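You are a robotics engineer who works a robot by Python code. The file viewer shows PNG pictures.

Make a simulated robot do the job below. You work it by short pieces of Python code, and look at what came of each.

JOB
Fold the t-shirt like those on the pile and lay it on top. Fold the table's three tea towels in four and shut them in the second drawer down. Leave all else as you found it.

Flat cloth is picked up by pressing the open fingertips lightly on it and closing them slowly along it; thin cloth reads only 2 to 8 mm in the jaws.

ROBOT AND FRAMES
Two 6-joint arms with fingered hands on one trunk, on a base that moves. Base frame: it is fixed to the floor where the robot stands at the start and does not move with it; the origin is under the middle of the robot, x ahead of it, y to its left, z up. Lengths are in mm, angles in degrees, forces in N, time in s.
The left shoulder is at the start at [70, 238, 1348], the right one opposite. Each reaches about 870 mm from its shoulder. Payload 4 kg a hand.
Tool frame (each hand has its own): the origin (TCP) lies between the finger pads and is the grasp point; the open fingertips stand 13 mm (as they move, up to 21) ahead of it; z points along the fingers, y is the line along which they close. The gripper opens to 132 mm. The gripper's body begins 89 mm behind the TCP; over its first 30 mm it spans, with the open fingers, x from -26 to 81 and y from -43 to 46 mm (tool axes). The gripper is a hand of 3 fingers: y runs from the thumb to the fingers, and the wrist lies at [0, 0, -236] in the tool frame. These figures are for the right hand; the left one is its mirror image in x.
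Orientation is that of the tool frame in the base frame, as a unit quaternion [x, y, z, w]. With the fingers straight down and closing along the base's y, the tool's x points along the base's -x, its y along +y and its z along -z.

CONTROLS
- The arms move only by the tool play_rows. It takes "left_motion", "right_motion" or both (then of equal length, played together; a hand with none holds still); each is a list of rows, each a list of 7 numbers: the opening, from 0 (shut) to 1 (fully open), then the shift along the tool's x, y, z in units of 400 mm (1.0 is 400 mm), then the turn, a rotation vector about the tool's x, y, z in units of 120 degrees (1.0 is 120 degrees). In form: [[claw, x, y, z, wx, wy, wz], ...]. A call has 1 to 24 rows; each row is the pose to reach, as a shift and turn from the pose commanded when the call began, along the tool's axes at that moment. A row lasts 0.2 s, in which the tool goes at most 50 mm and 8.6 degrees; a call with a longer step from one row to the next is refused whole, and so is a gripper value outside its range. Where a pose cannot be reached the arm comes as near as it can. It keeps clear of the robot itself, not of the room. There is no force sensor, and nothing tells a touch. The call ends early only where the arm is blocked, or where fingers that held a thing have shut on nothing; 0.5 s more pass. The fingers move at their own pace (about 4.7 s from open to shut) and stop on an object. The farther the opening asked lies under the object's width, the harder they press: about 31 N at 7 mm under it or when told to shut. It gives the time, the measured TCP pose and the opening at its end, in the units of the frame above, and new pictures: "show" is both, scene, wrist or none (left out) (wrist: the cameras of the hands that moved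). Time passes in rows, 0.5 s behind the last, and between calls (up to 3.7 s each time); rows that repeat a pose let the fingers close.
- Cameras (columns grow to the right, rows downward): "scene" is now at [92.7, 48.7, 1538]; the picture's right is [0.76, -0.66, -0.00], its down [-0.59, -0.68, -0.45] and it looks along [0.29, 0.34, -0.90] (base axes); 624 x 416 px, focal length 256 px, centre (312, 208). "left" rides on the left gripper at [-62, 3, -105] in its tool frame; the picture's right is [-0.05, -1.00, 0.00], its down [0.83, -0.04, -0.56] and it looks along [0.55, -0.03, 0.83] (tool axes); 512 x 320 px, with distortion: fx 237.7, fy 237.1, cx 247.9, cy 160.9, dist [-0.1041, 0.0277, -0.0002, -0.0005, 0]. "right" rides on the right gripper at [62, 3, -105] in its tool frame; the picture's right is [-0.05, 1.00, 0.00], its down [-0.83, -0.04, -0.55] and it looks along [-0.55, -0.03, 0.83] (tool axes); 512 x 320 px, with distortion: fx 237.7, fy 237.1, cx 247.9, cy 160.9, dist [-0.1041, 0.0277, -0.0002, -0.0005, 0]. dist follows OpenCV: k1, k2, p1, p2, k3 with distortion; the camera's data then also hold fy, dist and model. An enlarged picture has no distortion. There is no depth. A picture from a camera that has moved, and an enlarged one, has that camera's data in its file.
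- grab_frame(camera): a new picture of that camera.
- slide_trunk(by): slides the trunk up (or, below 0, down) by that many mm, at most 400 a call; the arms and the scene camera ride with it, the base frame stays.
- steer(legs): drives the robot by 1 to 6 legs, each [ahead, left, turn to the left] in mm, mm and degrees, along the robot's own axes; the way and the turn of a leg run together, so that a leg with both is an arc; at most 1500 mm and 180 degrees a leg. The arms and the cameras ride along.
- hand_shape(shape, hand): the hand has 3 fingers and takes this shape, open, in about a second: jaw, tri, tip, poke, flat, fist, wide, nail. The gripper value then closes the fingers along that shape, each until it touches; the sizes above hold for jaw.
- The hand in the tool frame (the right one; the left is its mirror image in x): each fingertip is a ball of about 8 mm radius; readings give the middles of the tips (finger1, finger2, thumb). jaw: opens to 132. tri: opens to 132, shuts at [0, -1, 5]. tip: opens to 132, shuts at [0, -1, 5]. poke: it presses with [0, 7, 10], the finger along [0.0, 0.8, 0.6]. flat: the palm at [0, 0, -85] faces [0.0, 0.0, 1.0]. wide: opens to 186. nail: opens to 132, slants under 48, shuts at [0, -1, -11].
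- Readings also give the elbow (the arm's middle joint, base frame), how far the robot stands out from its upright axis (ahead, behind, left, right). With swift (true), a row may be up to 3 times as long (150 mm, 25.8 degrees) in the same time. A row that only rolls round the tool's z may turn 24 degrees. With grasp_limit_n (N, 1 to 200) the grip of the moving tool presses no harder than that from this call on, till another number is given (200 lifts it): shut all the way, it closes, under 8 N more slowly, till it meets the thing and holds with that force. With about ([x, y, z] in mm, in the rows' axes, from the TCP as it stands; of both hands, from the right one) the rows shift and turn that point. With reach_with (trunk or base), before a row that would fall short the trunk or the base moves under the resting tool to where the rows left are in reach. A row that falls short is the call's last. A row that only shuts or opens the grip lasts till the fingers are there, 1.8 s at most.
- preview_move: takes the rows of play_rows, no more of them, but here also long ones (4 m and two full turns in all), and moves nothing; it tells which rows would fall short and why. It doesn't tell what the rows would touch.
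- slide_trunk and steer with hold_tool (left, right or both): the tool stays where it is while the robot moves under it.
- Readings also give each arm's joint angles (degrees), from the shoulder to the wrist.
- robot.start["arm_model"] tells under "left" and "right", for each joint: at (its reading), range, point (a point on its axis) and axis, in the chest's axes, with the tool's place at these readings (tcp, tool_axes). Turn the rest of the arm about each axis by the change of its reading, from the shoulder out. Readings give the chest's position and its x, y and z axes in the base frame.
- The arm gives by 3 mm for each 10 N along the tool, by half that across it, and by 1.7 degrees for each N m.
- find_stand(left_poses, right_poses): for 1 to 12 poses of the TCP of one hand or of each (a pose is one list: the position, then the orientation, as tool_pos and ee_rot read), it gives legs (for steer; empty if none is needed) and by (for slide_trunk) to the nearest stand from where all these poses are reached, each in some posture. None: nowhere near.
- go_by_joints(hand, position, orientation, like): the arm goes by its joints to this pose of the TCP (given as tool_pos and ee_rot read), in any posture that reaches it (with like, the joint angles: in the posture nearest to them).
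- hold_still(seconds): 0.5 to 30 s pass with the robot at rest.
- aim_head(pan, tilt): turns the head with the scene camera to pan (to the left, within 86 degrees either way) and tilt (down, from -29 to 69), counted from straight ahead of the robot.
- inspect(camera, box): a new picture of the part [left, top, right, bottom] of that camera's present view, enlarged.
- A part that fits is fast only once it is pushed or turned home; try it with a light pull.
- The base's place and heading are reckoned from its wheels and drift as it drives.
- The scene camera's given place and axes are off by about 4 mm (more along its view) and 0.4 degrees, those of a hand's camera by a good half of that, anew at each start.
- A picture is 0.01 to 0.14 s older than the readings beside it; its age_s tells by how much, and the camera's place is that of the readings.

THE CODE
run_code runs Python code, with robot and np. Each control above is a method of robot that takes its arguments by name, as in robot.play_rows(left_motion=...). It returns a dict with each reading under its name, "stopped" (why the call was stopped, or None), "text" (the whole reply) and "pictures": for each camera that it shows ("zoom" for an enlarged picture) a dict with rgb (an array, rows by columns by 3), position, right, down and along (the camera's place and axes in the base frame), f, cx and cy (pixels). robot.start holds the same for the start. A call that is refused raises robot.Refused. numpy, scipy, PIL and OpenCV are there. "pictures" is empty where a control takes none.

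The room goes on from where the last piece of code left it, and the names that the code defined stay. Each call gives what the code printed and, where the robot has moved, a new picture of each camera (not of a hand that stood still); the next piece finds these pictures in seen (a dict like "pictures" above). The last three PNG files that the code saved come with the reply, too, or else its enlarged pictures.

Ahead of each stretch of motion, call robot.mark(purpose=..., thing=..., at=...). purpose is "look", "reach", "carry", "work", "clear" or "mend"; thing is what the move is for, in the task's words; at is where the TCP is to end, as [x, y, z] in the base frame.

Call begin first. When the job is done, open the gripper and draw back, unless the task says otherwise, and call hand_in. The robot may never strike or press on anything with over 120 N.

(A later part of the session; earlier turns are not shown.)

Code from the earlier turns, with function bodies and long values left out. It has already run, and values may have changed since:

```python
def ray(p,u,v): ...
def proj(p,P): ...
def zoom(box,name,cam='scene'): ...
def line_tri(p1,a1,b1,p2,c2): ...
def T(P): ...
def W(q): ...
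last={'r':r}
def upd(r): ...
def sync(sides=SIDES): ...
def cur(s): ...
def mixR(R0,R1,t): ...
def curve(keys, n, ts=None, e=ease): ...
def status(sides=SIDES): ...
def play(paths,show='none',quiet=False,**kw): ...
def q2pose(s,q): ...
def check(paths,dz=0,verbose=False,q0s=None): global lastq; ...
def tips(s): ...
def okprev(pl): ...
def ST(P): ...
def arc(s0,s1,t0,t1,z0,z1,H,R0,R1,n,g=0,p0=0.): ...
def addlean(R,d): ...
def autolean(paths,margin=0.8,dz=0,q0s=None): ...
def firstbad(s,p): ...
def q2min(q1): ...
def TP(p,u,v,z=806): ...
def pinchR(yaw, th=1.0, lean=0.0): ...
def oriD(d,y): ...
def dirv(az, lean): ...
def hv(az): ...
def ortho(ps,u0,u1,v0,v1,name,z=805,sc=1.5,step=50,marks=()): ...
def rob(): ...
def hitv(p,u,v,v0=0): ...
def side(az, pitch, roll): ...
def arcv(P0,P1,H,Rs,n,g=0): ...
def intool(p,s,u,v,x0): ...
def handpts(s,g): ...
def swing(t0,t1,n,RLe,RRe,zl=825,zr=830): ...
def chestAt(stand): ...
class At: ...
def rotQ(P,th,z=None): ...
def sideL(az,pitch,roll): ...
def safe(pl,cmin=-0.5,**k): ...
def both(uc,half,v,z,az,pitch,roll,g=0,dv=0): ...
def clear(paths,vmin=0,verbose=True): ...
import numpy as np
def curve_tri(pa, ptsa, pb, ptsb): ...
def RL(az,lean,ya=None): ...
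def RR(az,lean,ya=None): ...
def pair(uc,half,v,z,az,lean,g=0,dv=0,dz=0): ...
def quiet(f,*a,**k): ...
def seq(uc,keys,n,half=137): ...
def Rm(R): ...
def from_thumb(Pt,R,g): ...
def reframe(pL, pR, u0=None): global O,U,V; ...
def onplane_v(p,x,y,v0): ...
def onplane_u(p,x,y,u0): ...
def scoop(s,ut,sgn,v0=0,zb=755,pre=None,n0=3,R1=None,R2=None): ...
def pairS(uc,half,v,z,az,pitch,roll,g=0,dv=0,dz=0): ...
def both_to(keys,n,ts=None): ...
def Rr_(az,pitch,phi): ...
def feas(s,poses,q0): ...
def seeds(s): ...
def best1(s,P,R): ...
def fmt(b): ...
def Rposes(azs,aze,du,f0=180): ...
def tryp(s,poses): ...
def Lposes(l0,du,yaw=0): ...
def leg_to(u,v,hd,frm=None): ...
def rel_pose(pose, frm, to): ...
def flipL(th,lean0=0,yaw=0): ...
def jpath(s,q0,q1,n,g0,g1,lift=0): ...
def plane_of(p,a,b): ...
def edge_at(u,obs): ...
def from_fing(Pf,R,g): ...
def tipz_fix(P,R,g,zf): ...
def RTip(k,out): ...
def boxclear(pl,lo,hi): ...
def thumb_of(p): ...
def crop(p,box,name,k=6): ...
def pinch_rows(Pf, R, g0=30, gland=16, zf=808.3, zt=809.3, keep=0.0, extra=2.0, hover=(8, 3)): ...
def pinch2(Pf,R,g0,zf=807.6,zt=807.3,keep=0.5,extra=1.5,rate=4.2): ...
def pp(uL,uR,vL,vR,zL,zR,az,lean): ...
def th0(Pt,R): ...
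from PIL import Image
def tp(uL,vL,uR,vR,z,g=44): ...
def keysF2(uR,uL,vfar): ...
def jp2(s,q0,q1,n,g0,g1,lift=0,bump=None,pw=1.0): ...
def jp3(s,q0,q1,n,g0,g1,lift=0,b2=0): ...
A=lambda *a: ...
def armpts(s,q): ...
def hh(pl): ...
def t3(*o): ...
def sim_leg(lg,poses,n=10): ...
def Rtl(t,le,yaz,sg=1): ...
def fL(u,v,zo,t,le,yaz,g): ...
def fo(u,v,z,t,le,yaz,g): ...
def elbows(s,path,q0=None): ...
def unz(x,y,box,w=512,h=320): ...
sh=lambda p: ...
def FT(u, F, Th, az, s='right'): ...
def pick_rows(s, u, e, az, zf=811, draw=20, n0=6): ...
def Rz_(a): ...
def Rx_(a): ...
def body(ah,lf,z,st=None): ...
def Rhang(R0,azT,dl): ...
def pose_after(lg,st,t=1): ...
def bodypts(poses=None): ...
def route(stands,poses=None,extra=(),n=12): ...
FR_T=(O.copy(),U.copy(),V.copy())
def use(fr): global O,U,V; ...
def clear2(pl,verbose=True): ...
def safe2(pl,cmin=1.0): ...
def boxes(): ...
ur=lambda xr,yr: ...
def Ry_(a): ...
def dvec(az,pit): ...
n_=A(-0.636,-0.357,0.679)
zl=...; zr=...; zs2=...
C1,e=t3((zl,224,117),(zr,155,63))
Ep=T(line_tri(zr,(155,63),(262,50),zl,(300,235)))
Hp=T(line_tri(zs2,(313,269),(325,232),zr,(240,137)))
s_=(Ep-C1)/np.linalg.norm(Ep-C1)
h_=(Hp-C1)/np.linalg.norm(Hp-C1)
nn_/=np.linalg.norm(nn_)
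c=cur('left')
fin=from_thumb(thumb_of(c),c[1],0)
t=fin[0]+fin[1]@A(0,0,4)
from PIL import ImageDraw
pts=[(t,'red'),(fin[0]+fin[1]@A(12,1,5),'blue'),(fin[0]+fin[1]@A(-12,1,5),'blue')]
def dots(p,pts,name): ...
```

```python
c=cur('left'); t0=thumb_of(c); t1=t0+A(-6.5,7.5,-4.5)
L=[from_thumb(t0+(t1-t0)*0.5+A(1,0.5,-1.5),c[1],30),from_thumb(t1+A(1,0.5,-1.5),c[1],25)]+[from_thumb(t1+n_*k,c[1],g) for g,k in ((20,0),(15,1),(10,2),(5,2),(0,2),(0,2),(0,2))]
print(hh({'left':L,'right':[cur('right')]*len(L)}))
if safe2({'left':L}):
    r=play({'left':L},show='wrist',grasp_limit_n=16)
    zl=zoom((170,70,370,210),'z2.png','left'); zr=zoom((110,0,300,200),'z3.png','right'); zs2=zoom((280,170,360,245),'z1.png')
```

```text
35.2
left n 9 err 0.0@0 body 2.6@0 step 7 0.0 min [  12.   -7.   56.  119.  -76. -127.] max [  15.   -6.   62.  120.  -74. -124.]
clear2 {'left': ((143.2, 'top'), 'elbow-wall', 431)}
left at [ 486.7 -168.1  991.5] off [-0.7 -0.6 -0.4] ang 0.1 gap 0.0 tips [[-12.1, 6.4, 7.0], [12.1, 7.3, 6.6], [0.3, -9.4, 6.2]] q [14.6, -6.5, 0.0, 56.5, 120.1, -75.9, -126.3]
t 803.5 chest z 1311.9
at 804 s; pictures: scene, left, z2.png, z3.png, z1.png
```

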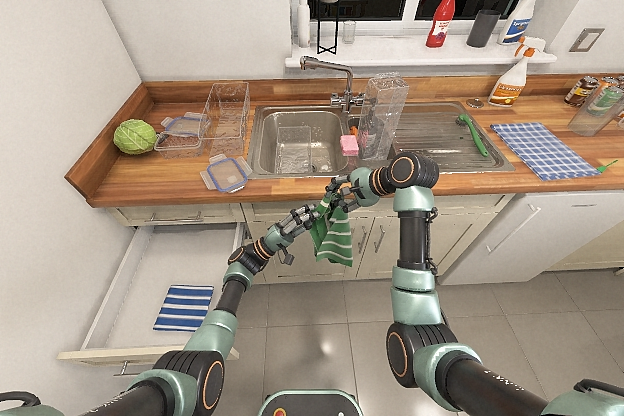

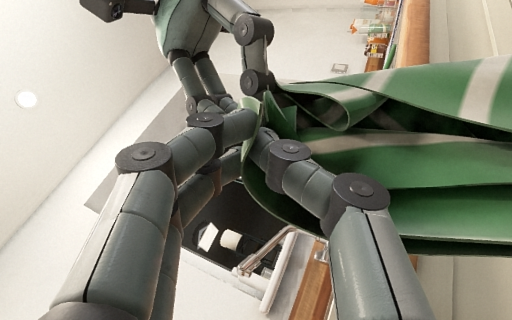

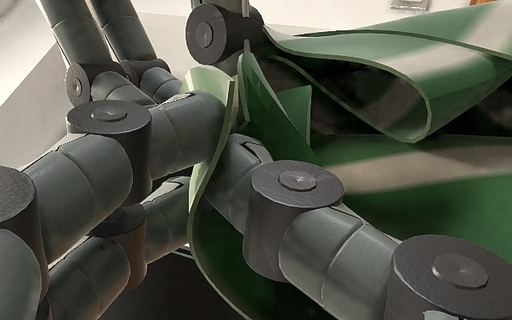

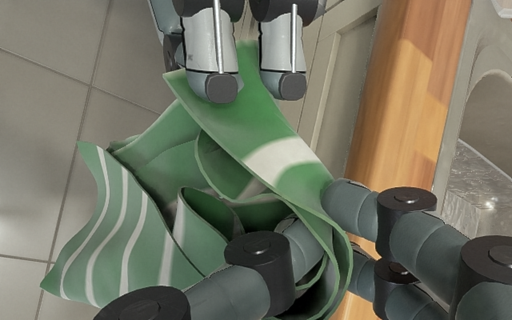

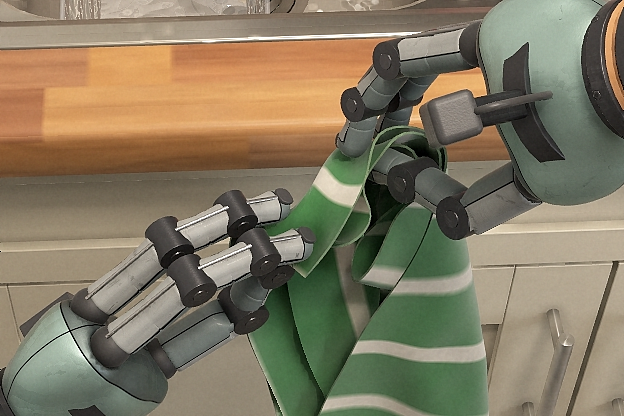

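```python
cL=cur('left');cR=cur('right');h0=rob()[2]
Rr=[(cR[0],cR[1],g) for g in (5,11,16)]+[(cR[0]-cR[1][:,2]*10,cR[1],21),(cR[0]-cR[1][:,2]*28,cR[1],26)]
pR=(body(430,-260,900),Rz_(h0)@Rr_(150,25,-60),50)
Rr+=curve([Rr[-1],(body(520,-170,1030),mixR(cR[1],pR[1],0.3),36),pR],17)
pLh=(body(500,45,1230),oriD(dvec(28+h0,22),(-0.3,0.9,0.3)),0)
L=[cL]*4+curve([cL,(body(530,10,1100),mixR(cL[1],pLh[1],0.5),0),pLh],18)
pl={'left':L,'right':Rr}
print(hh(pl),safe2(pl))
```

```text
left n 22 err 0.0@21 body 0.4@12 step 18 6.2 min [  -2.   -9.   56.   52.  -99. -127.] max [ 27.   1. 130. 120. -57.  51.]
right n 22 err 0.0@4 body 1.8@1 step 21 6.6 min [ -21.   -8.  101.   27. -100. -146.] max [ 23.  53. 121. 111. -43. -15.]
clear2 {'left': ((143.2, 'top'), 'elbow-wall', 394), 'right': ((145.7, 'top'), 'elbow-wall', 826)}
36.1 True
at 804 s; pictures: scene
```

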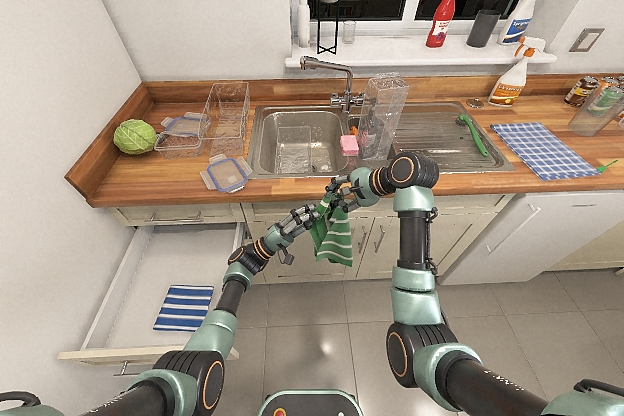

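```python
Rr=Rr[:5]
pR=(body(460,-190,900),Rz_(h0)@Rr_(150,22,65),50)
Rr+=curve([Rr[-1],(body(540,-150,1020),mixR(cR[1],pR[1],0.3),36),pR],17)
pl={'left':L,'right':Rr}
print(hh(pl))
if safe2(pl):
    r=play(pl,show='wrist')
    zs2=zoom((230,100,420,330),'z1.png')
```

```text
36.1
left n 22 err 0.0@21 body 0.4@12 step 18 6.2 min [  -2.   -9.   56.   52.  -99. -127.] max [ 27.   1. 130. 120. -57.  51.]
right n 22 err 0.0@17 body 1.8@1 step 18 3.3 min [ -13.   -8.  101.   27. -100.  -18.] max [ 23.  31. 112.  94. -56.   0.]
clear2 {'left': ((143.2, 'top'), 'elbow-wall', 394), 'right': ((145.7, 'top'), 'elbow-wall', 826)}
left at [ 427.1 -220.1 1230.4] off [-1.3 -0.   0.4] ang 0.1 gap 0.0 tips [[-11.8, 3.2, 4.8], [11.7, 3.6, 6.4], [-0.1, -5.8, 5.1]] q [27.5, 1.3, 0.0, 129.3, 57.4, -99.2, 51.0]
right at [ 660.6 -270.4  899.1] off [-0.7  1.  -0.9] ang 0.2 gap 48.0 tips [[10.9, 31.8, 5.6], [-11.9, 33.5, 4.4], [-0.1, -33.7, 3.5]] q [-12.7, 29.0, 0.0, 101.0, 93.8, -56.2, -13.6]
t 809.9 chest z 1311.9
at 811 s; pictures: scene, right, left, z1.png
```

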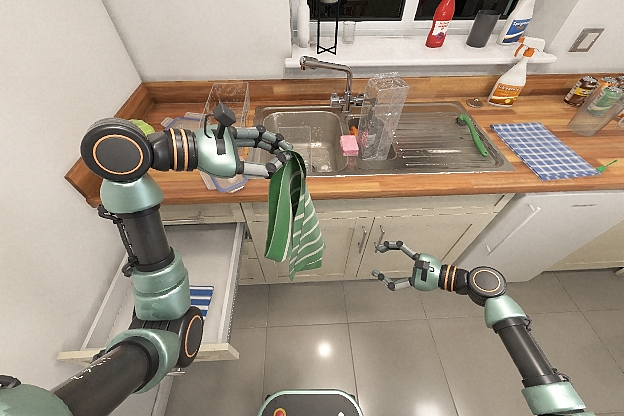

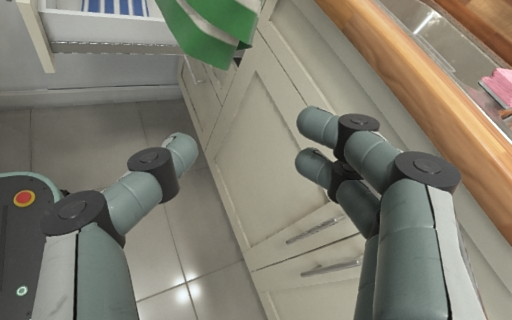

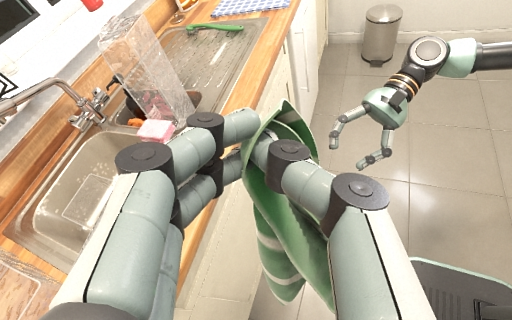

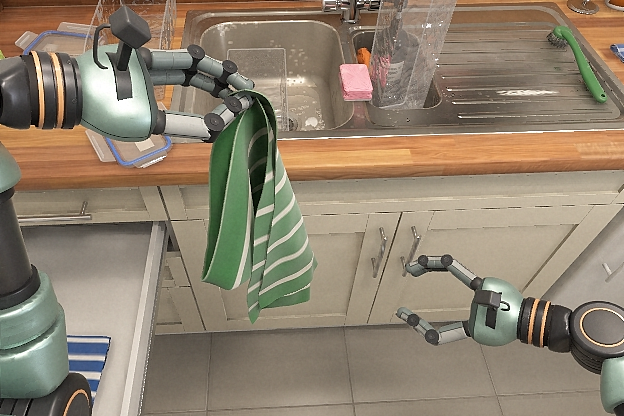

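```python
za=zoom((255,135,325,205),'z1.png'); zl=zoom((215,85,350,200),'z2.png','left'); zb=zoom((250,195,340,290),'z3.png')
```

```text
at 814 s; pictures: z1.png, z2.png, z3.png
```

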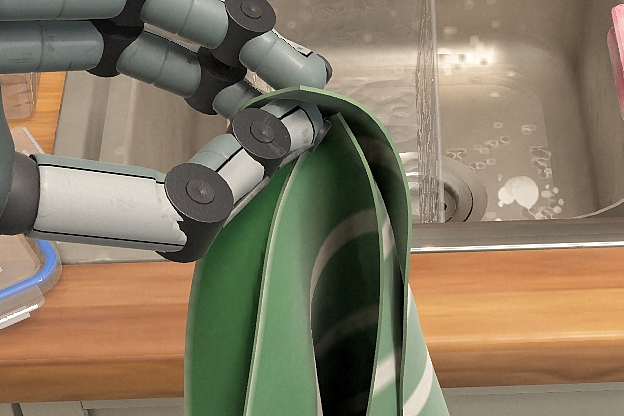

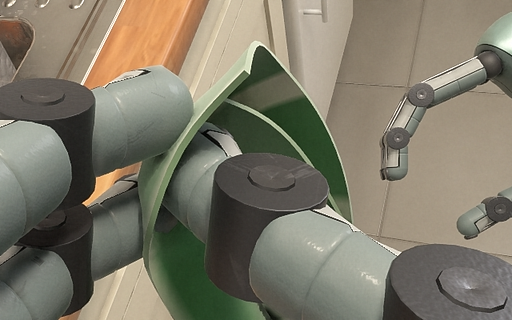

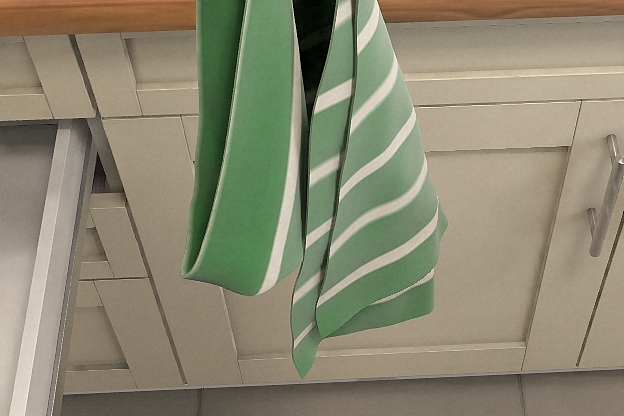

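```python
zr=zoom((140,0,280,88),'z3.png','right')
zb=zoom((275,215,335,290),'z1.png')
```

```text
at 814 s; pictures: z3.png, z1.png
```

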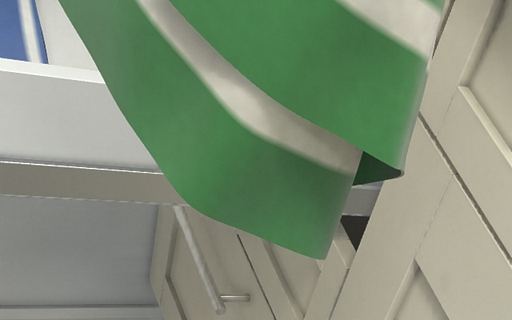

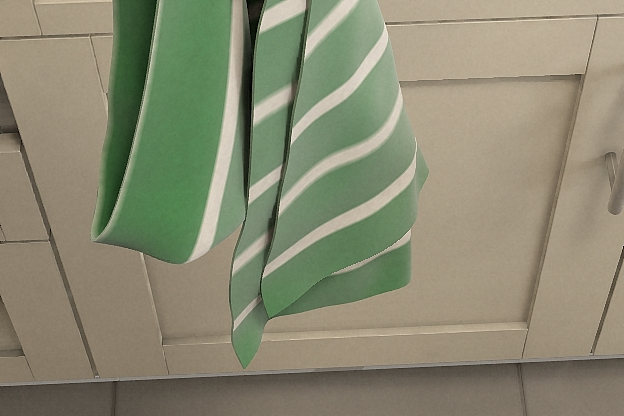

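```python
def on_sphere(p,x,y,C,Lg):
    o,d=ray(p,x,y); o=T(o); d=T(o*0+W(o)+d)-o; d/=np.linalg.norm(d); b=d@(o-C); t=-b+np.sqrt(b*b-((o-C)@(o-C)-Lg*Lg)); return o+t*d
G=cur('left')[0]+cur('left')[1][:,2]*5
for Lg in (355,368): print('C3',Lg,np.round(on_sphere(zb,245,369,G,Lg)))
for Lg in (340,352): print('C4',Lg,np.round(on_sphere(zb,268,316,G,Lg)))
print('side edge 3 bend',t3((zb,410,285),(zr,323,259)),'4 edge',t3((zb,415,226),(zr,401,174)))
print('3 edge near',t3((zb,280,312),(zr,187,203)))
print(np.round(G),rob())
```

```text
C3 355 [ 421. -310.  885.]
C3 368 [ 420. -303.  870.]
C4 340 [ 432. -289.  896.]
C4 352 [ 432. -282.  882.]
side edge 3 bend (array([ 510.1, -216.6,  817.6]), array([18., 18.])) 4 edge (array([ 514.5, -202.6,  855.5]), array([17.6, 17.6]))
3 edge near (array([ 434.8, -225.6,  783.7]), array([5.9, 5.9]))
[ 433. -218. 1228.] (np.float64(449.1406875099849), np.float64(-721.6642512007156), np.float64(-2.7793174412923065))
at 814 s; pictures: none, as the robot has not moved
```

```python
qL=np.array(last['r']['left_joint angles']);qR=np.array(last['r']['right_joint angles']);h0=rob()[2]
R_now=cur('left')[1]
for ah,lf,z,dl in [(700,-20,1290,45),(720,-30,1290,45),(740,-20,1300,55),(700,0,1320,55),(680,20,1280,55)]:
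    pLq=(body(ah,lf,z),Rz_(dl)@R_now,0); w,qs=feas('left',[pLq],qL)
    Cc=pLq[0]+Rz_(dl)@A(0,-70,-345)
    o=[round(feas('right',[(Cc,Rz_(h0)@Rr_(az,10,90),40)],qR)[0],1) for az in (105,115,125)]
    print(ah,lf,z,dl,round(w,1),np.round(qs[0]) if qs else None,o)
use(FR_T); print(rob()); WALL=1465;CNT=-1170
legs=route([(800,-560,90)]); print(legs)
```

```text
700 -20 1290 45 -56.6 None [np.float64(-8.2), np.float64(-1.7), np.float64(4.2)]
720 -30 1290 45 -54.6 None [np.float64(-5.6), np.float64(0.5), np.float64(6.0)]
740 -20 1300 55 -64.8 None [np.float64(-4.9), np.float64(0.8), np.float64(5.9)]
700 0 1320 55 -67.4 None [np.float64(-11.1), np.float64(-4.3), np.float64(2.0)]
680 20 1280 55 -66.1 None [np.float64(-13.0), np.float64(-6.7), np.float64(-0.6)]
(np.float64(819.9896159866952), np.float64(-501.76908694275863), np.float64(178.65068255871813))
{'wall': 303, 'counter': 184, 'table': 157, 'shelf': 334}
[[60.881756332835046, 30.65794403860347, -88.65068255871813]]
at 814 s; pictures: none, as the robot has not moved
```

```python
import inspect as _ins
status()
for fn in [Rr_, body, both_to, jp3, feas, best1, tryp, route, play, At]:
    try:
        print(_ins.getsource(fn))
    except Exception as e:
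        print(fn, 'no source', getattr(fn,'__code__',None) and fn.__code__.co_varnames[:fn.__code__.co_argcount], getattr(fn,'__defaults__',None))
```

```text
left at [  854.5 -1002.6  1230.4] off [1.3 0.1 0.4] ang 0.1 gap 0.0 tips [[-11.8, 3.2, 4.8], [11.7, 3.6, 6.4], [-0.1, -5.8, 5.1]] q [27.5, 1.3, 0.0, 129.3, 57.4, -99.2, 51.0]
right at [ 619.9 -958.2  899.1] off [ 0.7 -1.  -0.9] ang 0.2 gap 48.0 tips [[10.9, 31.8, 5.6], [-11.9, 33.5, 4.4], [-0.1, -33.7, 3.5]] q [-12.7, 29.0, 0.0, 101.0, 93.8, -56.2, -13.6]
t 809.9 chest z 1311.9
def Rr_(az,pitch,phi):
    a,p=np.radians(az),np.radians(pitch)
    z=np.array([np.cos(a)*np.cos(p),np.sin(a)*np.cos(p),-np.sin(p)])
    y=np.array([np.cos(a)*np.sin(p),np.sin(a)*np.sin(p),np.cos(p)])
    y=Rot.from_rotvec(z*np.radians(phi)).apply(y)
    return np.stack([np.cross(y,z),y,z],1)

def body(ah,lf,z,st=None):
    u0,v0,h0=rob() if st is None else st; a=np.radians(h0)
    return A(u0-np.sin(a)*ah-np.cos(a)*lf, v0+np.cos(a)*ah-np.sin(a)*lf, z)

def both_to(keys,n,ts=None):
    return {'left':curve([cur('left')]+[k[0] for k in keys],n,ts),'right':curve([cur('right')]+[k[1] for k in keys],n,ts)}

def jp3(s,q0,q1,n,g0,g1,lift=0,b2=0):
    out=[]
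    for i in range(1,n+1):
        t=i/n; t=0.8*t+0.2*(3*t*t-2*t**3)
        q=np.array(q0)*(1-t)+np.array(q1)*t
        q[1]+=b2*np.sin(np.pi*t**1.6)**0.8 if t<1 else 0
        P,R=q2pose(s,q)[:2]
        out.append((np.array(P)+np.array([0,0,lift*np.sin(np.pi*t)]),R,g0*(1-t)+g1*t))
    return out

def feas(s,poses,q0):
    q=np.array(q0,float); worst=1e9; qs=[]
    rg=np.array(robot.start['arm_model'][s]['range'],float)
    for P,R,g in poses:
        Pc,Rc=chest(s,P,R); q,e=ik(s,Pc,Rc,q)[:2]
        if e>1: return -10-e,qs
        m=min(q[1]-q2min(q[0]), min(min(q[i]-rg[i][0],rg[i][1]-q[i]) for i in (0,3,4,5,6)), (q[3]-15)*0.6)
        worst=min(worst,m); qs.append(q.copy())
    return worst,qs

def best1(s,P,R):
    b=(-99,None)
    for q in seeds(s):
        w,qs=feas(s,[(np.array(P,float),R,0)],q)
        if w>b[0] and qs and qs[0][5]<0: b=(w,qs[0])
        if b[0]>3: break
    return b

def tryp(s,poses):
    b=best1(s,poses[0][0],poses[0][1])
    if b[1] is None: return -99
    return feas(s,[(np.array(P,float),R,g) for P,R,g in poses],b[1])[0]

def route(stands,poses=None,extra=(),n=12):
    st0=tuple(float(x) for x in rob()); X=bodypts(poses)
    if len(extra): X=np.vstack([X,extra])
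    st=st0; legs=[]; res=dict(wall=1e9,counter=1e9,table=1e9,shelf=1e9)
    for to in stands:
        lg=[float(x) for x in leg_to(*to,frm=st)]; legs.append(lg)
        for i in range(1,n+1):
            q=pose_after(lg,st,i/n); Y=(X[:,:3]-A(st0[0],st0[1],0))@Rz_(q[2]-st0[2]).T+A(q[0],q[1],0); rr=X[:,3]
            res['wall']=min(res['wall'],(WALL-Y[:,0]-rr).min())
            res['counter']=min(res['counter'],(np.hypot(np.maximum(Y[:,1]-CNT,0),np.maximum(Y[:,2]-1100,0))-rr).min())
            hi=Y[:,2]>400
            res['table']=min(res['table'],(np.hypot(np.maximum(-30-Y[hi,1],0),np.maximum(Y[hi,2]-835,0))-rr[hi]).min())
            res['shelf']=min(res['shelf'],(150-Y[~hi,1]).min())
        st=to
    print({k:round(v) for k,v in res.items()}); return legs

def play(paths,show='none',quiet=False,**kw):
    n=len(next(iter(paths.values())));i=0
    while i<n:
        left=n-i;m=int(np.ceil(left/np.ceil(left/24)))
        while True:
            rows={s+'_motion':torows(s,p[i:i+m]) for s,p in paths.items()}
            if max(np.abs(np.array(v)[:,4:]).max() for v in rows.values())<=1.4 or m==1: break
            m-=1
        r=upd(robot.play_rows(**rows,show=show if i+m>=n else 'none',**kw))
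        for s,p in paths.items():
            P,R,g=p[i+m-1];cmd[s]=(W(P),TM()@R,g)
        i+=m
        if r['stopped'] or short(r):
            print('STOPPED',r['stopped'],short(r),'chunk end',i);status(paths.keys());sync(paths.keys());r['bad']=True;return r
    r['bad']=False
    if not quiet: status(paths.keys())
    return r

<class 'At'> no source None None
at 814 s; pictures: none, as the robot has not moved
```

```python
r=robot.grab_frame('scene'); 
from PIL import Image
Image.fromarray(r['pictures']['scene']['rgb']).resize((1248,832),Image.LANCZOS).save('a.png')
r2=robot.grab_frame('right'); Image.fromarray(r2['pictures']['right']['rgb']).resize((1024,640),Image.LANCZOS).save('b.png')
r3=robot.grab_frame('left'); Image.fromarray(r3['pictures']['left']['rgb']).resize((1024,640),Image.LANCZOS).save('c.png')
print(rob()); 
for s in ('left','right'):
    P,R,g=cur(s); print(s,P.round(1)); print(R.round(2))
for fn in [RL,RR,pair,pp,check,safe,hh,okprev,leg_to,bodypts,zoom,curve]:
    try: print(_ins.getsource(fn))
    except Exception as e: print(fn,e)
```

```text
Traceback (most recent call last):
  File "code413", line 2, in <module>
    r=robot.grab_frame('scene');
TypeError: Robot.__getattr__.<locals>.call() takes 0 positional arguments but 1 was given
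at 814 s; pictures: none, as the robot has not moved
```

```python
r=robot.grab_frame(camera='scene'); 
from PIL import Image
Image.fromarray(r['pictures']['scene']['rgb']).resize((1248,832),Image.LANCZOS).save('a.png')
r2=robot.grab_frame(camera='right'); Image.fromarray(r2['pictures']['right']['rgb']).resize((1024,640),Image.LANCZOS).save('b.png')
r3=robot.grab_frame(camera='left'); Image.fromarray(r3['pictures']['left']['rgb']).resize((1024,640),Image.LANCZOS).save('c.png')
print(rob()); 
for s in ('left','right'):
    P,R,g=cur(s); print(s,P.round(1)); print(R.round(2))
```

```text
(np.float64(819.9896159866952), np.float64(-501.76908694275863), np.float64(178.65068255871813))
left [  853.2 -1002.7  1230. ]
[[ 0.5  0.3 -0.8]
 [-0.1 -0.9 -0.4]
 [-0.9  0.3 -0.4]]
right [ 619.2 -957.2  900. ]
[[ 0.5 -0.3  0.8]
 [ 0.2 -0.9 -0.5]
 [ 0.8  0.4 -0.4]]
at 814 s; pictures: a.png, b.png, c.png
```

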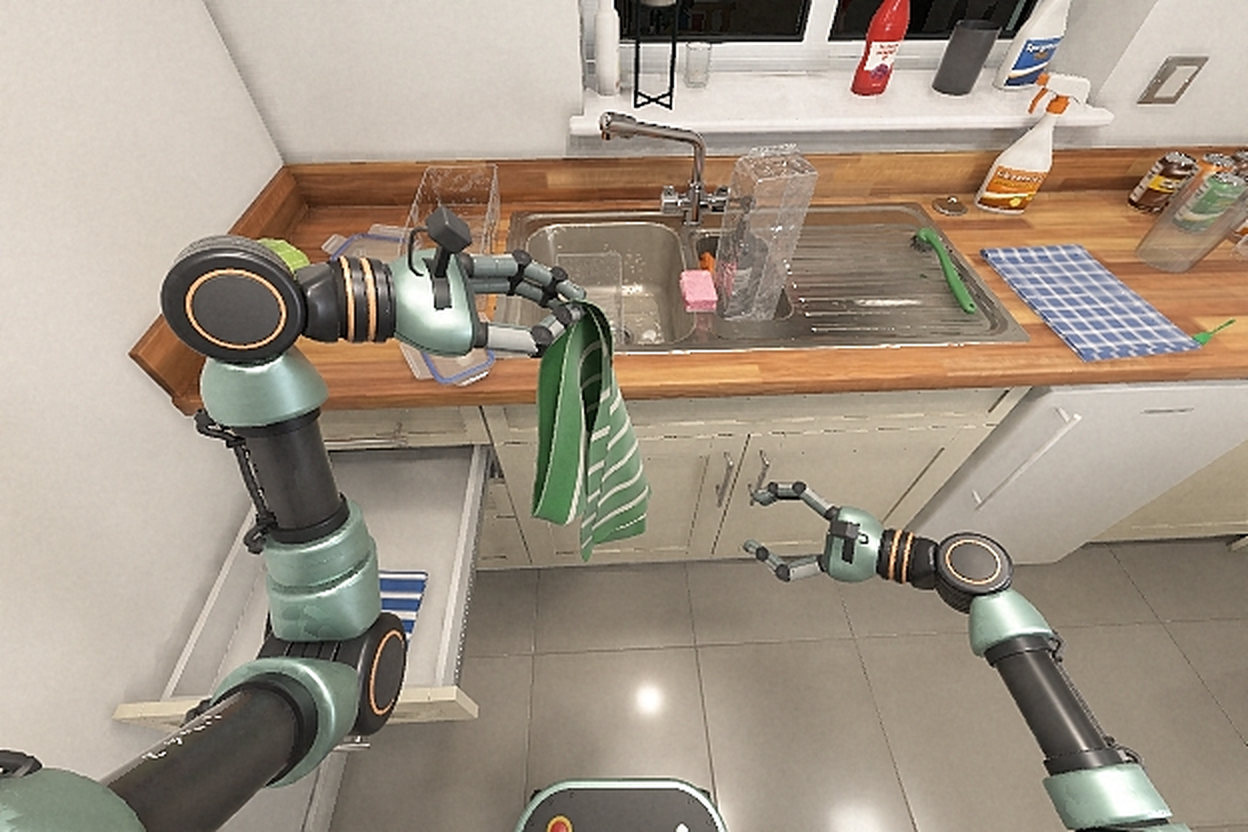

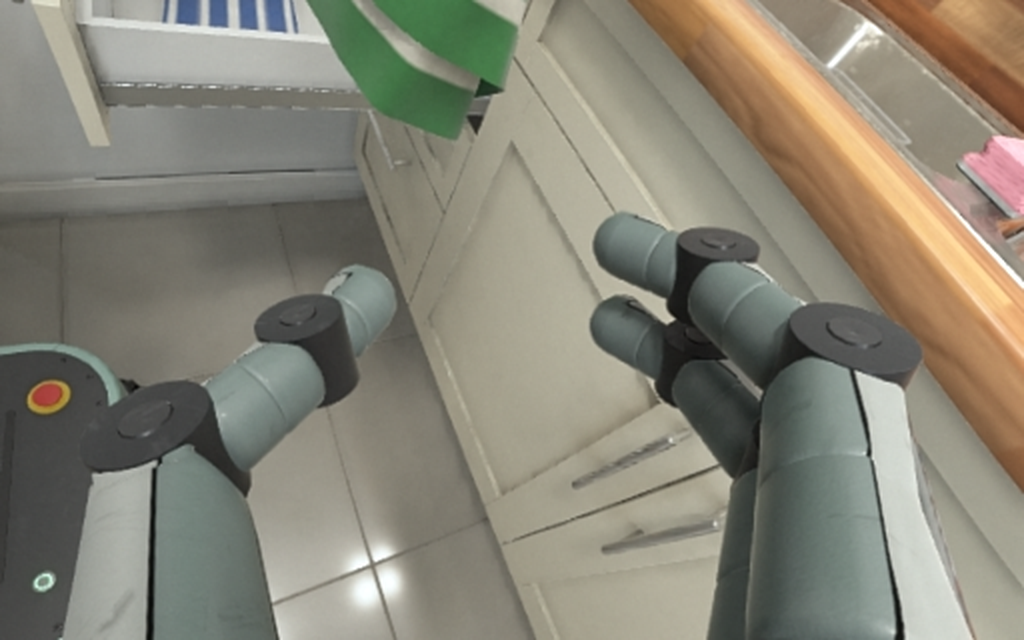

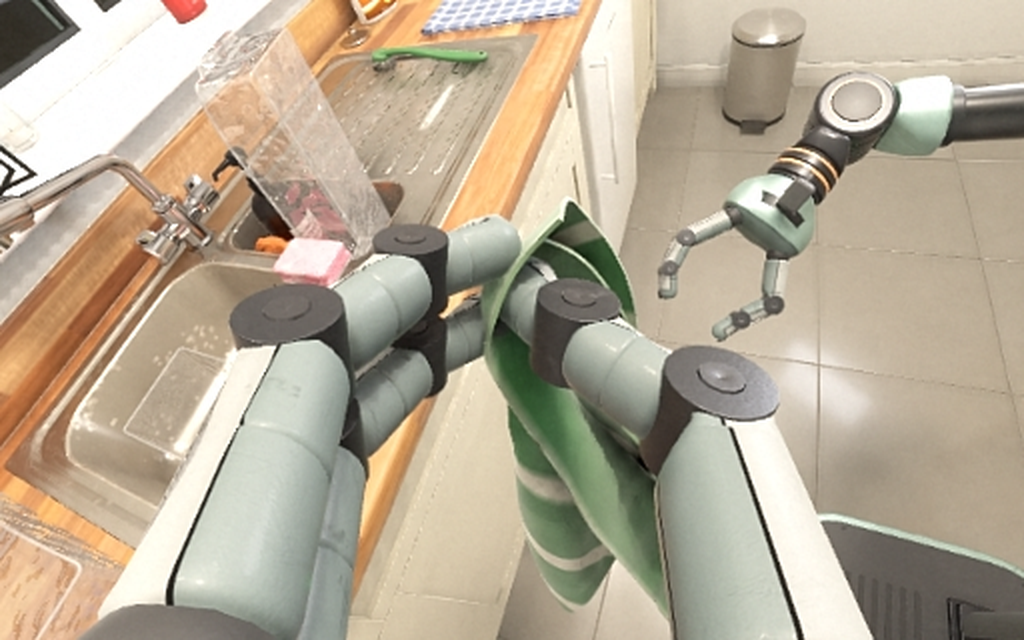

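```python
z1=zoom([240,135,360,290],'a.png')
z2=zoom([130,0,290,100],'b.png','right')
z3=zoom([215,80,355,320],'c.png','left')
```

```text
at 814 s; pictures: a.png, b.png, c.png
```

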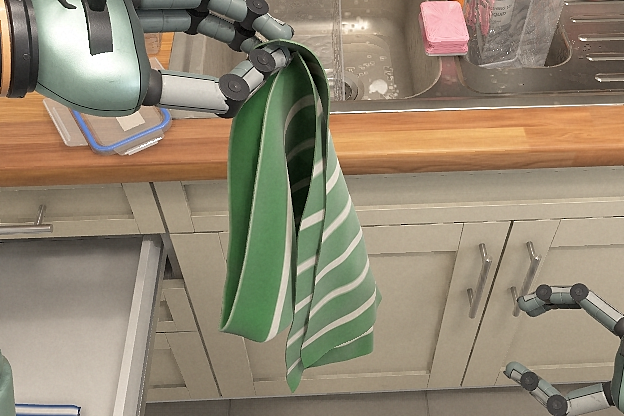

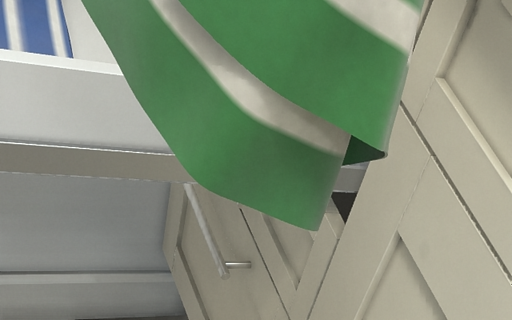

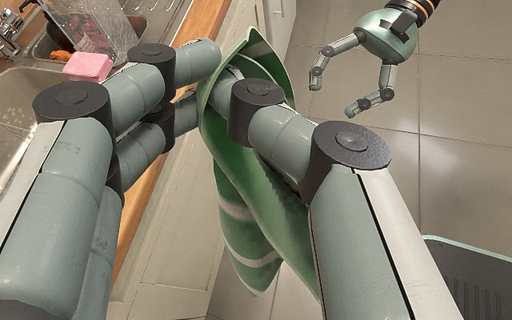

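```python
import time
st0=tuple(float(x) for x in rob())
PL0,RL0,_=cur('left')
Rb=Rz_(st0[2])   # body (right, ahead, up) -> table frame
PLb=Rb.T@(PL0-A(st0[0],st0[1],0)); RLb=Rb.T@RL0
print('left in body axes',PLb.round(),RLb.round(2))
# corner offsets in body axes (counter frame heading -2.8)
Rc_=Rz_(-2.8)
C3b=Rc_.T@(A(420,-304,872)-A(449,-722,0)); C4b=Rc_.T@(A(432,-284,885)-A(449,-722,0))
print('C3',(C3b-PLb).round(),'C4',(C4b-PLb).round())
def bw(Pb,Rb_=None,st=None):
    st=tuple(rob()) if st is None else st; M=Rz_(st[2])
    return (M@np.array(Pb,float)+A(st[0],st[1],0), None if Rb_ is None else M@Rb_)
qL=np.array(last['r']['left_joint angles']); qR=np.array(last['r']['right_joint angles'])
print(robot.start['arm_model']['left']['range'])
t0=time.time(); resL=[]
for ah in (520,580,640,700,750):
  for lat in (0,40,80,120,160):
    for z in (1170,1230,1290):
      for psi in (20,35,50):
        P1,R1=bw((-lat,ah,z),Rz_(psi)@RLb)
        path=[(PL0*(1-t)+P1*t, Rz_(psi*t)@RL0,0) for t in (0.34,0.67,1)]
        w,qs=feas('left',path,qL)
        if len(qs)==3:
            w1=feas('left',path[-1:],qs[-1])[0]
            if w1>0: resL.append((ah,lat,z,psi,round(w1,1),qs[-1].round()))
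print(time.time()-t0,len(resL))
best={}
for r_ in resL:
    k=(r_[0],r_[2],r_[3])
    if k not in best or r_[1]<best[k][1]: best[k]=r_
for k in sorted(best): print(best[k])
```

```text
left in body axes [ -45.  500. 1230.] [[-0.5 -0.3  0.8]
 [ 0.1  0.9  0.4]
 [-0.9  0.3 -0.4]]
C3 [  -4.  -84. -358.] C4 [   7.  -63. -345.]
[[-66.0, 170.0], [-23.0, 147.0], [0.0, 0.0], [2.0, 144.0], [-164.0, 164.0], [-115.0, 115.0], [-172.0, 172.0]]
6.301719903945923 109
(520, 80, 1170, 20, np.float64(4.8), array([ 12.,  -5.,   0., 136.,  35., -89.,  48.]))
(520, 160, 1170, 35, np.float64(1.7), array([  7.,  16.,   0., 142.,  33., -79.,  69.]))
(520, 80, 1230, 20, np.float64(5.8), array([ 24.,  -5.,   0., 137.,  35., -99.,  56.]))
(520, 160, 1230, 35, np.float64(0.6), array([ 20.,  16.,   0., 143.,  36., -90.,  75.]))
(520, 80, 1290, 20, np.float64(7.4), array([  36.,   -4.,    0.,  136.,   36., -108.,   63.]))
(520, 120, 1290, 35, np.float64(2.1), array([  34.,  -10.,    0.,  142.,   18., -112.,   62.]))
(580, 80, 1170, 20, np.float64(6.3), array([ 20.,  -3.,   0., 124.,  36., -85.,  46.]))
(580, 120, 1170, 35, np.float64(2.6), array([ 16.,  -7.,   0., 131.,  21., -83.,  52.]))
(580, 80, 1230, 20, np.float64(9.3), array([ 29.,  -3.,   0., 125.,  36., -93.,  53.]))
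(580, 120, 1230, 35, np.float64(4.4), array([ 26.,  -7.,   0., 132.,  20., -93.,  57.]))
(580, 80, 1290, 20, np.float64(12.5), array([  40.,   -3.,    0.,  123.,   36., -100.,   59.]))
(580, 120, 1290, 35, np.float64(8.3), array([  38.,   -7.,    0.,  130.,   20., -102.,   62.]))
(580, 160, 1290, 50, np.float64(0.4), array([  36.,  -14.,    0.,  134.,   -1., -103.,   59.]))
(640, 40, 1170, 20, np.float64(0.0), array([ 28., -12.,   0., 110.,  29., -81.,  40.]))
(640, 120, 1170, 35, np.float64(5.8), array([ 24.,  -5.,   0., 118.,  22., -78.,  52.]))
(640, 40, 1230, 20, np.float64(2.3), array([ 36., -12.,   0., 111.,  28., -88.,  46.]))
(640, 120, 1230, 35, np.float64(8.5), array([ 32.,  -5.,   0., 119.,  21., -87.,  56.]))
(640, 160, 1230, 50, np.float64(2.7), array([ 30., -10.,   0., 123.,   3., -86.,  60.]))
(640, 40, 1290, 20, np.float64(5.1), array([ 45., -12.,   0., 110.,  27., -94.,  51.]))
(640, 80, 1290, 35, np.float64(0.1), array([ 41., -16.,   0., 117.,  10., -94.,  55.]))
(640, 160, 1290, 50, np.float64(6.1), array([ 40., -10.,   0., 121.,   3., -95.,  63.]))
(700, 40, 1170, 20, np.float64(5.6), array([ 36.,  -9.,   0.,  95.,  32., -75.,  39.]))
(700, 80, 1170, 35, np.float64(1.3), array([ 31., -12.,   0., 103.,  16., -72.,  49.]))
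(700, 160, 1170, 50, np.float64(5.3), array([ 29.,  -7.,   0., 108.,   6., -70.,  60.]))
(700, 0, 1230, 20, np.float64(0.5), array([ 43., -16.,   0.,  94.,  24., -80.,  43.]))
(700, 80, 1230, 35, np.float64(3.3), array([ 39., -12.,   0., 104.,  15., -79.,  52.]))
(700, 160, 1230, 50, np.float64(7.5), array([ 37.,  -7.,   0., 109.,   5., -79.,  62.]))
(700, 0, 1290, 20, np.float64(2.8), array([ 51., -16.,   0.,  93.,  23., -85.,  47.]))
(700, 80, 1290, 35, np.float64(5.9), array([ 47., -12.,   0., 103.,  14., -86.,  56.]))
(700, 120, 1290, 50, np.float64(1.1), array([ 45., -16.,   0., 107.,  -3., -85.,  61.]))
(750, 0, 1170, 20, np.float64(4.0), array([ 44., -13.,   0.,  79.,  29., -67.,  36.]))
(750, 80, 1170, 35, np.float64(5.9), array([ 39.,  -9.,   0.,  90.,  18., -66.,  48.]))
(750, 120, 1170, 50, np.float64(1.8), array([ 36., -13.,   0.,  95.,   1., -64.,  60.]))
(750, 0, 1230, 20, np.float64(5.5), array([ 50., -13.,   0.,  80.,  27., -72.,  41.]))
(750, 40, 1230, 35, np.float64(1.2), array([ 45., -16.,   0.,  89.,  11., -71.,  51.]))
(750, 120, 1230, 50, np.float64(3.6), array([ 43., -13.,   0.,  96.,  -0., -71.,  62.]))
(750, 0, 1290, 20, np.float64(7.1), array([ 58., -13.,   0.,  79.,  27., -77.,  45.]))
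(750, 40, 1290, 35, np.float64(3.3), array([ 53., -15.,   0.,  88.,  10., -77.,  55.]))
(750, 120, 1290, 50, np.float64(5.9), array([ 51., -12.,   0.,  94.,  -1., -78.,  63.]))
at 814 s; pictures: none, as the robot has not moved
```

```python
off3=C3b-PLb
out=[]
t0=time.time()
for k in sorted(best):
    ah,lat,z,psi,w,q=best[k]
    if w<1 or ah<580: continue
    azd=50+psi; d=A(np.cos(np.radians(azd)),np.sin(np.radians(azd)),0)
    Pb=A(-lat,ah,z)+Rz_(psi)@off3+40*d+A(0,0,24)
    got=None
    for az in range(100,160,5):
        bw_=(-99,)
        for pit in (0,12,24):
            P1,R1=bw(Pb,Rr_(az,pit,90))
            w2,qs=feas('right',[(P1,R1,0)],[10,0,0,80,60,-50,10])
            if qs and w2>bw_[0]: bw_=(w2,pit,qs[0].round())
        if bw_[0]>1.5: got=(az,)+bw_; break
    if got: out.append((got[0]-azd,best[k][:5],Pb.round(),got))
out.sort(key=lambda x:x[0])
for o in out: print(o)
print(time.time()-t0)
```

```text
(35, (750, 120, 1230, 50, np.float64(3.6)), array([-65., 732., 896.]), (135, np.float64(2.9424241425731026), 12, array([ 42., -13.,   0.,  24.,  95., -32., -26.])))
(40, (750, 40, 1230, 35, np.float64(1.2)), array([  8., 719., 896.]), (125, np.float64(3.265696122743355), 0, array([ 30.,  -9.,   0.,  36., 120., -35., -45.])))
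(40, (750, 120, 1290, 50, np.float64(5.9)), array([-65., 732., 956.]), (140, np.float64(4.815758888015379), 0, array([ 43., -11.,   0.,  25., 106., -44., -33.])))
(45, (750, 80, 1170, 35, np.float64(5.9)), array([-32., 719., 836.]), (130, np.float64(1.8054859216040828), 24, array([ 36., -13.,   0.,  31.,  69., -26.,  -1.])))
(45, (750, 40, 1290, 35, np.float64(3.3)), array([  8., 719., 956.]), (130, np.float64(2.5439005730218263), 0, array([ 25.,  -9.,   0.,  55.,  96., -36., -17.])))
(50, (700, 160, 1230, 50, np.float64(7.5)), array([-105.,  682.,  896.]), (150, np.float64(2.3573052100651246), 12, array([ 41., -13.,   0.,  25.,  85., -46., -21.])))
(50, (700, 120, 1290, 50, np.float64(1.1)), array([-65., 682., 956.]), (150, np.float64(3.788047359683546), 0, array([ 34., -10.,   0.,  41.,  93., -54., -19.])))
(50, (750, 0, 1170, 20, np.float64(4.0)), array([ 38., 707., 836.]), (120, np.float64(2.596364009166324), 12, array([ 25.,  -8.,   0.,  41., 105., -25., -31.])))
(50, (750, 0, 1230, 20, np.float64(5.5)), array([ 38., 707., 896.]), (120, np.float64(1.5489904774266723), 0, array([ 22.,  -9.,   0.,  48., 119., -30., -41.])))
(55, (700, 80, 1170, 35, np.float64(1.3)), array([-32., 669., 836.]), (140, np.float64(3.693150553583722), 12, array([ 30.,  -9.,   0.,  33.,  94., -42., -27.])))
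(55, (700, 80, 1230, 35, np.float64(3.3)), array([-32., 669., 896.]), (140, np.float64(2.5726305505108567), 0, array([ 27.,  -9.,   0.,  41., 104., -47., -31.])))
(55, (750, 0, 1290, 20, np.float64(7.1)), array([ 38., 707., 956.]), (125, np.float64(1.7263888634242175), 0, array([ 20.,  -8.,   0.,  63.,  94., -32., -13.])))
(60, (700, 40, 1170, 20, np.float64(5.6)), array([ -2., 657., 836.]), (130, np.float64(3.225158702937998), 0, array([ 27.,  -8.,   0.,  28., 125., -45., -54.])))
(60, (700, 0, 1290, 20, np.float64(2.8)), array([ 38., 657., 956.]), (130, np.float64(2.87846969617288), 0, array([ 12.,  -6.,   0.,  75.,  88., -38.,  -6.])))
(60, (700, 80, 1290, 35, np.float64(5.9)), array([-32., 669., 956.]), (145, np.float64(2.23714833633729), 0, array([ 24.,  -9.,   0.,  56.,  90., -51., -12.])))
(70, (640, 120, 1170, 35, np.float64(5.8)), array([-72., 609., 836.]), (155, np.float64(1.833575241711106), 12, array([ 27., -10.,   0.,  37.,  83., -54., -22.])))
(70, (640, 40, 1230, 20, np.float64(2.3)), array([ -2., 597., 896.]), (140, np.float64(2.064339536815064), 0, array([  9.,  -7.,   0.,  67.,  95., -49., -19.])))
(75, (640, 40, 1290, 20, np.float64(5.1)), array([ -2., 597., 956.]), (145, np.float64(2.8005841486875234), 0, array([  9.,  -7.,   0.,  78.,  86., -54.,  -4.])))
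(85, (580, 80, 1170, 20, np.float64(6.3)), array([-42., 537., 836.]), (155, np.float64(2.4610285971586725), 0, array([ 14.,  -7.,   0.,  48.,  98., -63., -31.])))
13.232526540756226
at 814 s; pictures: none, as the robot has not moved
```

```python
out=[]
t0=time.time()
for ah in (750,780,810):
  for z in (1260,1320):
    for psi in (40,50,60,70):
      gotL=None
      for lat in range(0,220,20):
        P1,R1=bw((-lat,ah,z),Rz_(psi)@RLb)
        w,qs=feas('left',[(P1,R1,0)],[50,-12,0,85,0,-75,60])
        if qs and w>2: gotL=(ah,lat,z,psi,round(w,1),qs[0].round()); break
      if not gotL: continue
      azd=50+psi; d=A(np.cos(np.radians(azd)),np.sin(np.radians(azd)),0)
      Pb=A(-lat,ah,z)+Rz_(psi)@off3+40*d+A(0,0,24)
      got=None
      for az in range(100,160,5):
        bw_=(-99,)
        for pit in (0,12,24):
            P1,R1=bw(Pb,Rr_(az,pit,90))
            w2,qs=feas('right',[(P1,R1,0)],[35,-10,0,50,80,-35,-10])
            if qs and w2>bw_[0]: bw_=(round(w2,1),pit,qs[0].round())
        if bw_[0]>2: got=(az,)+bw_; break
      if got: out.append((got[0]-azd,gotL,Pb.round(),got))
out.sort(key=lambda x:x[0])
for o in out: print(o)
print(time.time()-t0)
```

```text
(15, (810, 100, 1320, 60, np.float64(3.7), array([ 63., -17.,   0.,  74., -16., -69.,  75.])), array([-43., 802., 986.]), (125, np.float64(2.8), 12, array([ 46., -14.,   0.,  33.,  73., -22.,   3.])))
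(20, (780, 120, 1320, 60, np.float64(3.3), array([ 58., -16.,   0.,  84., -15., -75.,  72.])), array([-63., 772., 986.]), (130, np.float64(2.6), 0, array([ 44., -14.,   0.,  27., 110., -32., -35.])))
(20, (810, 20, 1260, 40, np.float64(2.6), array([ 58., -17.,   0.,  70.,   4., -62.,  58.])), array([ 31., 783., 926.]), (110, np.float64(2.4), 0, array([ 42., -12.,   0.,  19., 155., -29., -76.])))
(20, (810, 60, 1320, 50, np.float64(3.9), array([ 64., -17.,   0.,  72.,  -6., -68.,  68.])), array([ -5., 792., 986.]), (120, np.float64(3.4), 0, array([ 40., -12.,   0.,  35., 115., -24., -37.])))
(25, (810, 80, 1260, 50, np.float64(4.3), array([ 55., -15.,   0.,  76.,  -4., -64.,  65.])), array([-25., 792., 926.]), (125, np.float64(4.7), 24, array([ 49., -13.,   0.,  26.,  53., -23.,  20.])))
(25, (810, 0, 1320, 40, np.float64(2.5), array([ 66., -19.,   0.,  66.,   2., -65.,  62.])), array([ 51., 783., 986.]), (115, np.float64(3.9), 0, array([ 32.,  -9.,   0.,  50., 104., -20., -23.])))
(30, (750, 140, 1320, 60, np.float64(3.6), array([ 54., -15.,   0.,  93., -13., -80.,  69.])), array([-83., 742., 986.]), (140, np.float64(2.9), 0, array([ 43., -13.,   0.,  30.,  99., -41., -25.])))
(30, (780, 40, 1260, 40, np.float64(2.0), array([ 53., -17.,   0.,  81.,   5., -68.,  57.])), array([ 11., 753., 926.]), (120, np.float64(2.9), 0, array([ 33., -11.,   0.,  35., 124., -29., -47.])))
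(30, (780, 100, 1260, 50, np.float64(4.3), array([ 51., -14.,   0.,  86.,  -2., -70.,  63.])), array([-45., 762., 926.]), (130, np.float64(3.2), 12, array([ 42., -13.,   0.,  30.,  88., -28., -15.])))
(30, (780, 80, 1320, 50, np.float64(3.5), array([ 59., -16.,   0.,  83.,  -5., -74.,  66.])), array([-25., 762., 986.]), (130, np.float64(3.4), 0, array([ 37., -11.,   0.,  41.,  99., -33., -21.])))
(35, (780, 40, 1320, 40, np.float64(4.1), array([ 60., -16.,   0.,  79.,   5., -73.,  60.])), array([ 11., 753., 986.]), (125, np.float64(2.4), 0, array([ 30., -10.,   0.,  53.,  93., -30., -14.])))
(40, (750, 120, 1260, 50, np.float64(4.7), array([ 47., -13.,   0.,  95.,  -1., -75.,  62.])), array([-65., 732., 926.]), (140, np.float64(3.4), 12, array([ 40., -12.,   0.,  33.,  81., -38., -11.])))
(40, (750, 100, 1320, 50, np.float64(3.7), array([ 55., -15.,   0.,  92.,  -4., -80.,  64.])), array([-45., 732., 986.]), (140, np.float64(4.0), 0, array([ 36., -10.,   0.,  43.,  93., -43., -16.])))
(45, (750, 80, 1260, 40, np.float64(5.1), array([ 48., -13.,   0.,  92.,   9., -75.,  56.])), array([-29., 723., 926.]), (135, np.float64(4.7), 0, array([ 36., -10.,   0.,  31., 109., -42., -35.])))
(45, (750, 60, 1320, 40, np.float64(4.2), array([ 56., -15.,   0.,  89.,   6., -79.,  59.])), array([ -9., 723., 986.]), (135, np.float64(3.1), 0, array([ 28.,  -9.,   0.,  56.,  89., -40.,  -9.])))
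12.127391338348389
at 814 s; pictures: none, as the robot has not moved
```

```python
legs=route([(800,-540,90)])
print(legs)
Pm,_=bw((-45,500,1230),st=(800,-540,90))
robot.mark(purpose='mend',thing='green tea towel',at=[float(x) for x in W(Pm)])
r=upd(robot.steer(legs=legs)); sync(); print(r['stopped'],rob()); status()
```

```text
{'wall': 307, 'counter': 185, 'table': 143, 'shelf': 328}
[[45.40929338493562, 14.816745179808713, -88.65068255871813]]
None (np.float64(800.3190212144779), np.float64(-536.6155745893955), np.float64(92.25068255871815))
left at [ 301.  -604.2 1230.3] off [0. 0. 0.] ang 0.0 gap 0.0 tips [[-11.8, 3.2, 4.8], [11.7, 3.6, 6.4], [0.2, -4.0, 4.6]] q [27.4, 1.1, 0.0, 129.3, 57.2, -99.2, 50.9]
right at [ 331.2 -368.   899.8] off [0. 0. 0.] ang 0.0 gap 48.0 tips [[10.9, 31.8, 5.6], [-11.9, 33.5, 4.4], [-0.1, -33.7, 3.5]] q [-12.7, 29.1, 0.0, 101.1, 93.7, -56.3, -13.6]
t 818.4 chest z 1311.9
at 819 s; pictures: scene, right, left
```

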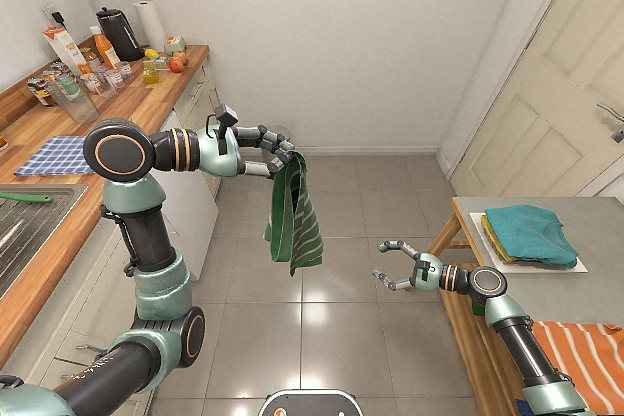

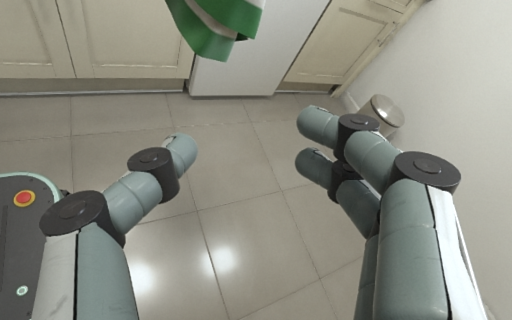

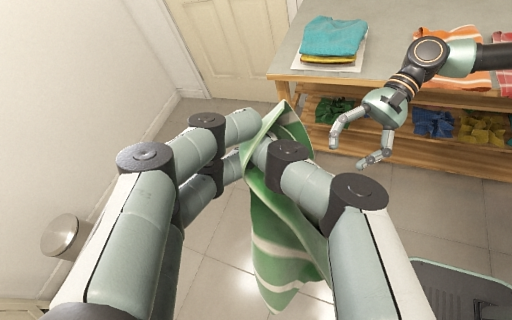

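```python
z1=zoom([235,135,355,290],'a.png')
z3=zoom([215,80,355,320],'c.png','left')
z2=zoom([130,0,290,100],'b.png','right')
```

```text
at 822 s; pictures: a.png, c.png, b.png
```

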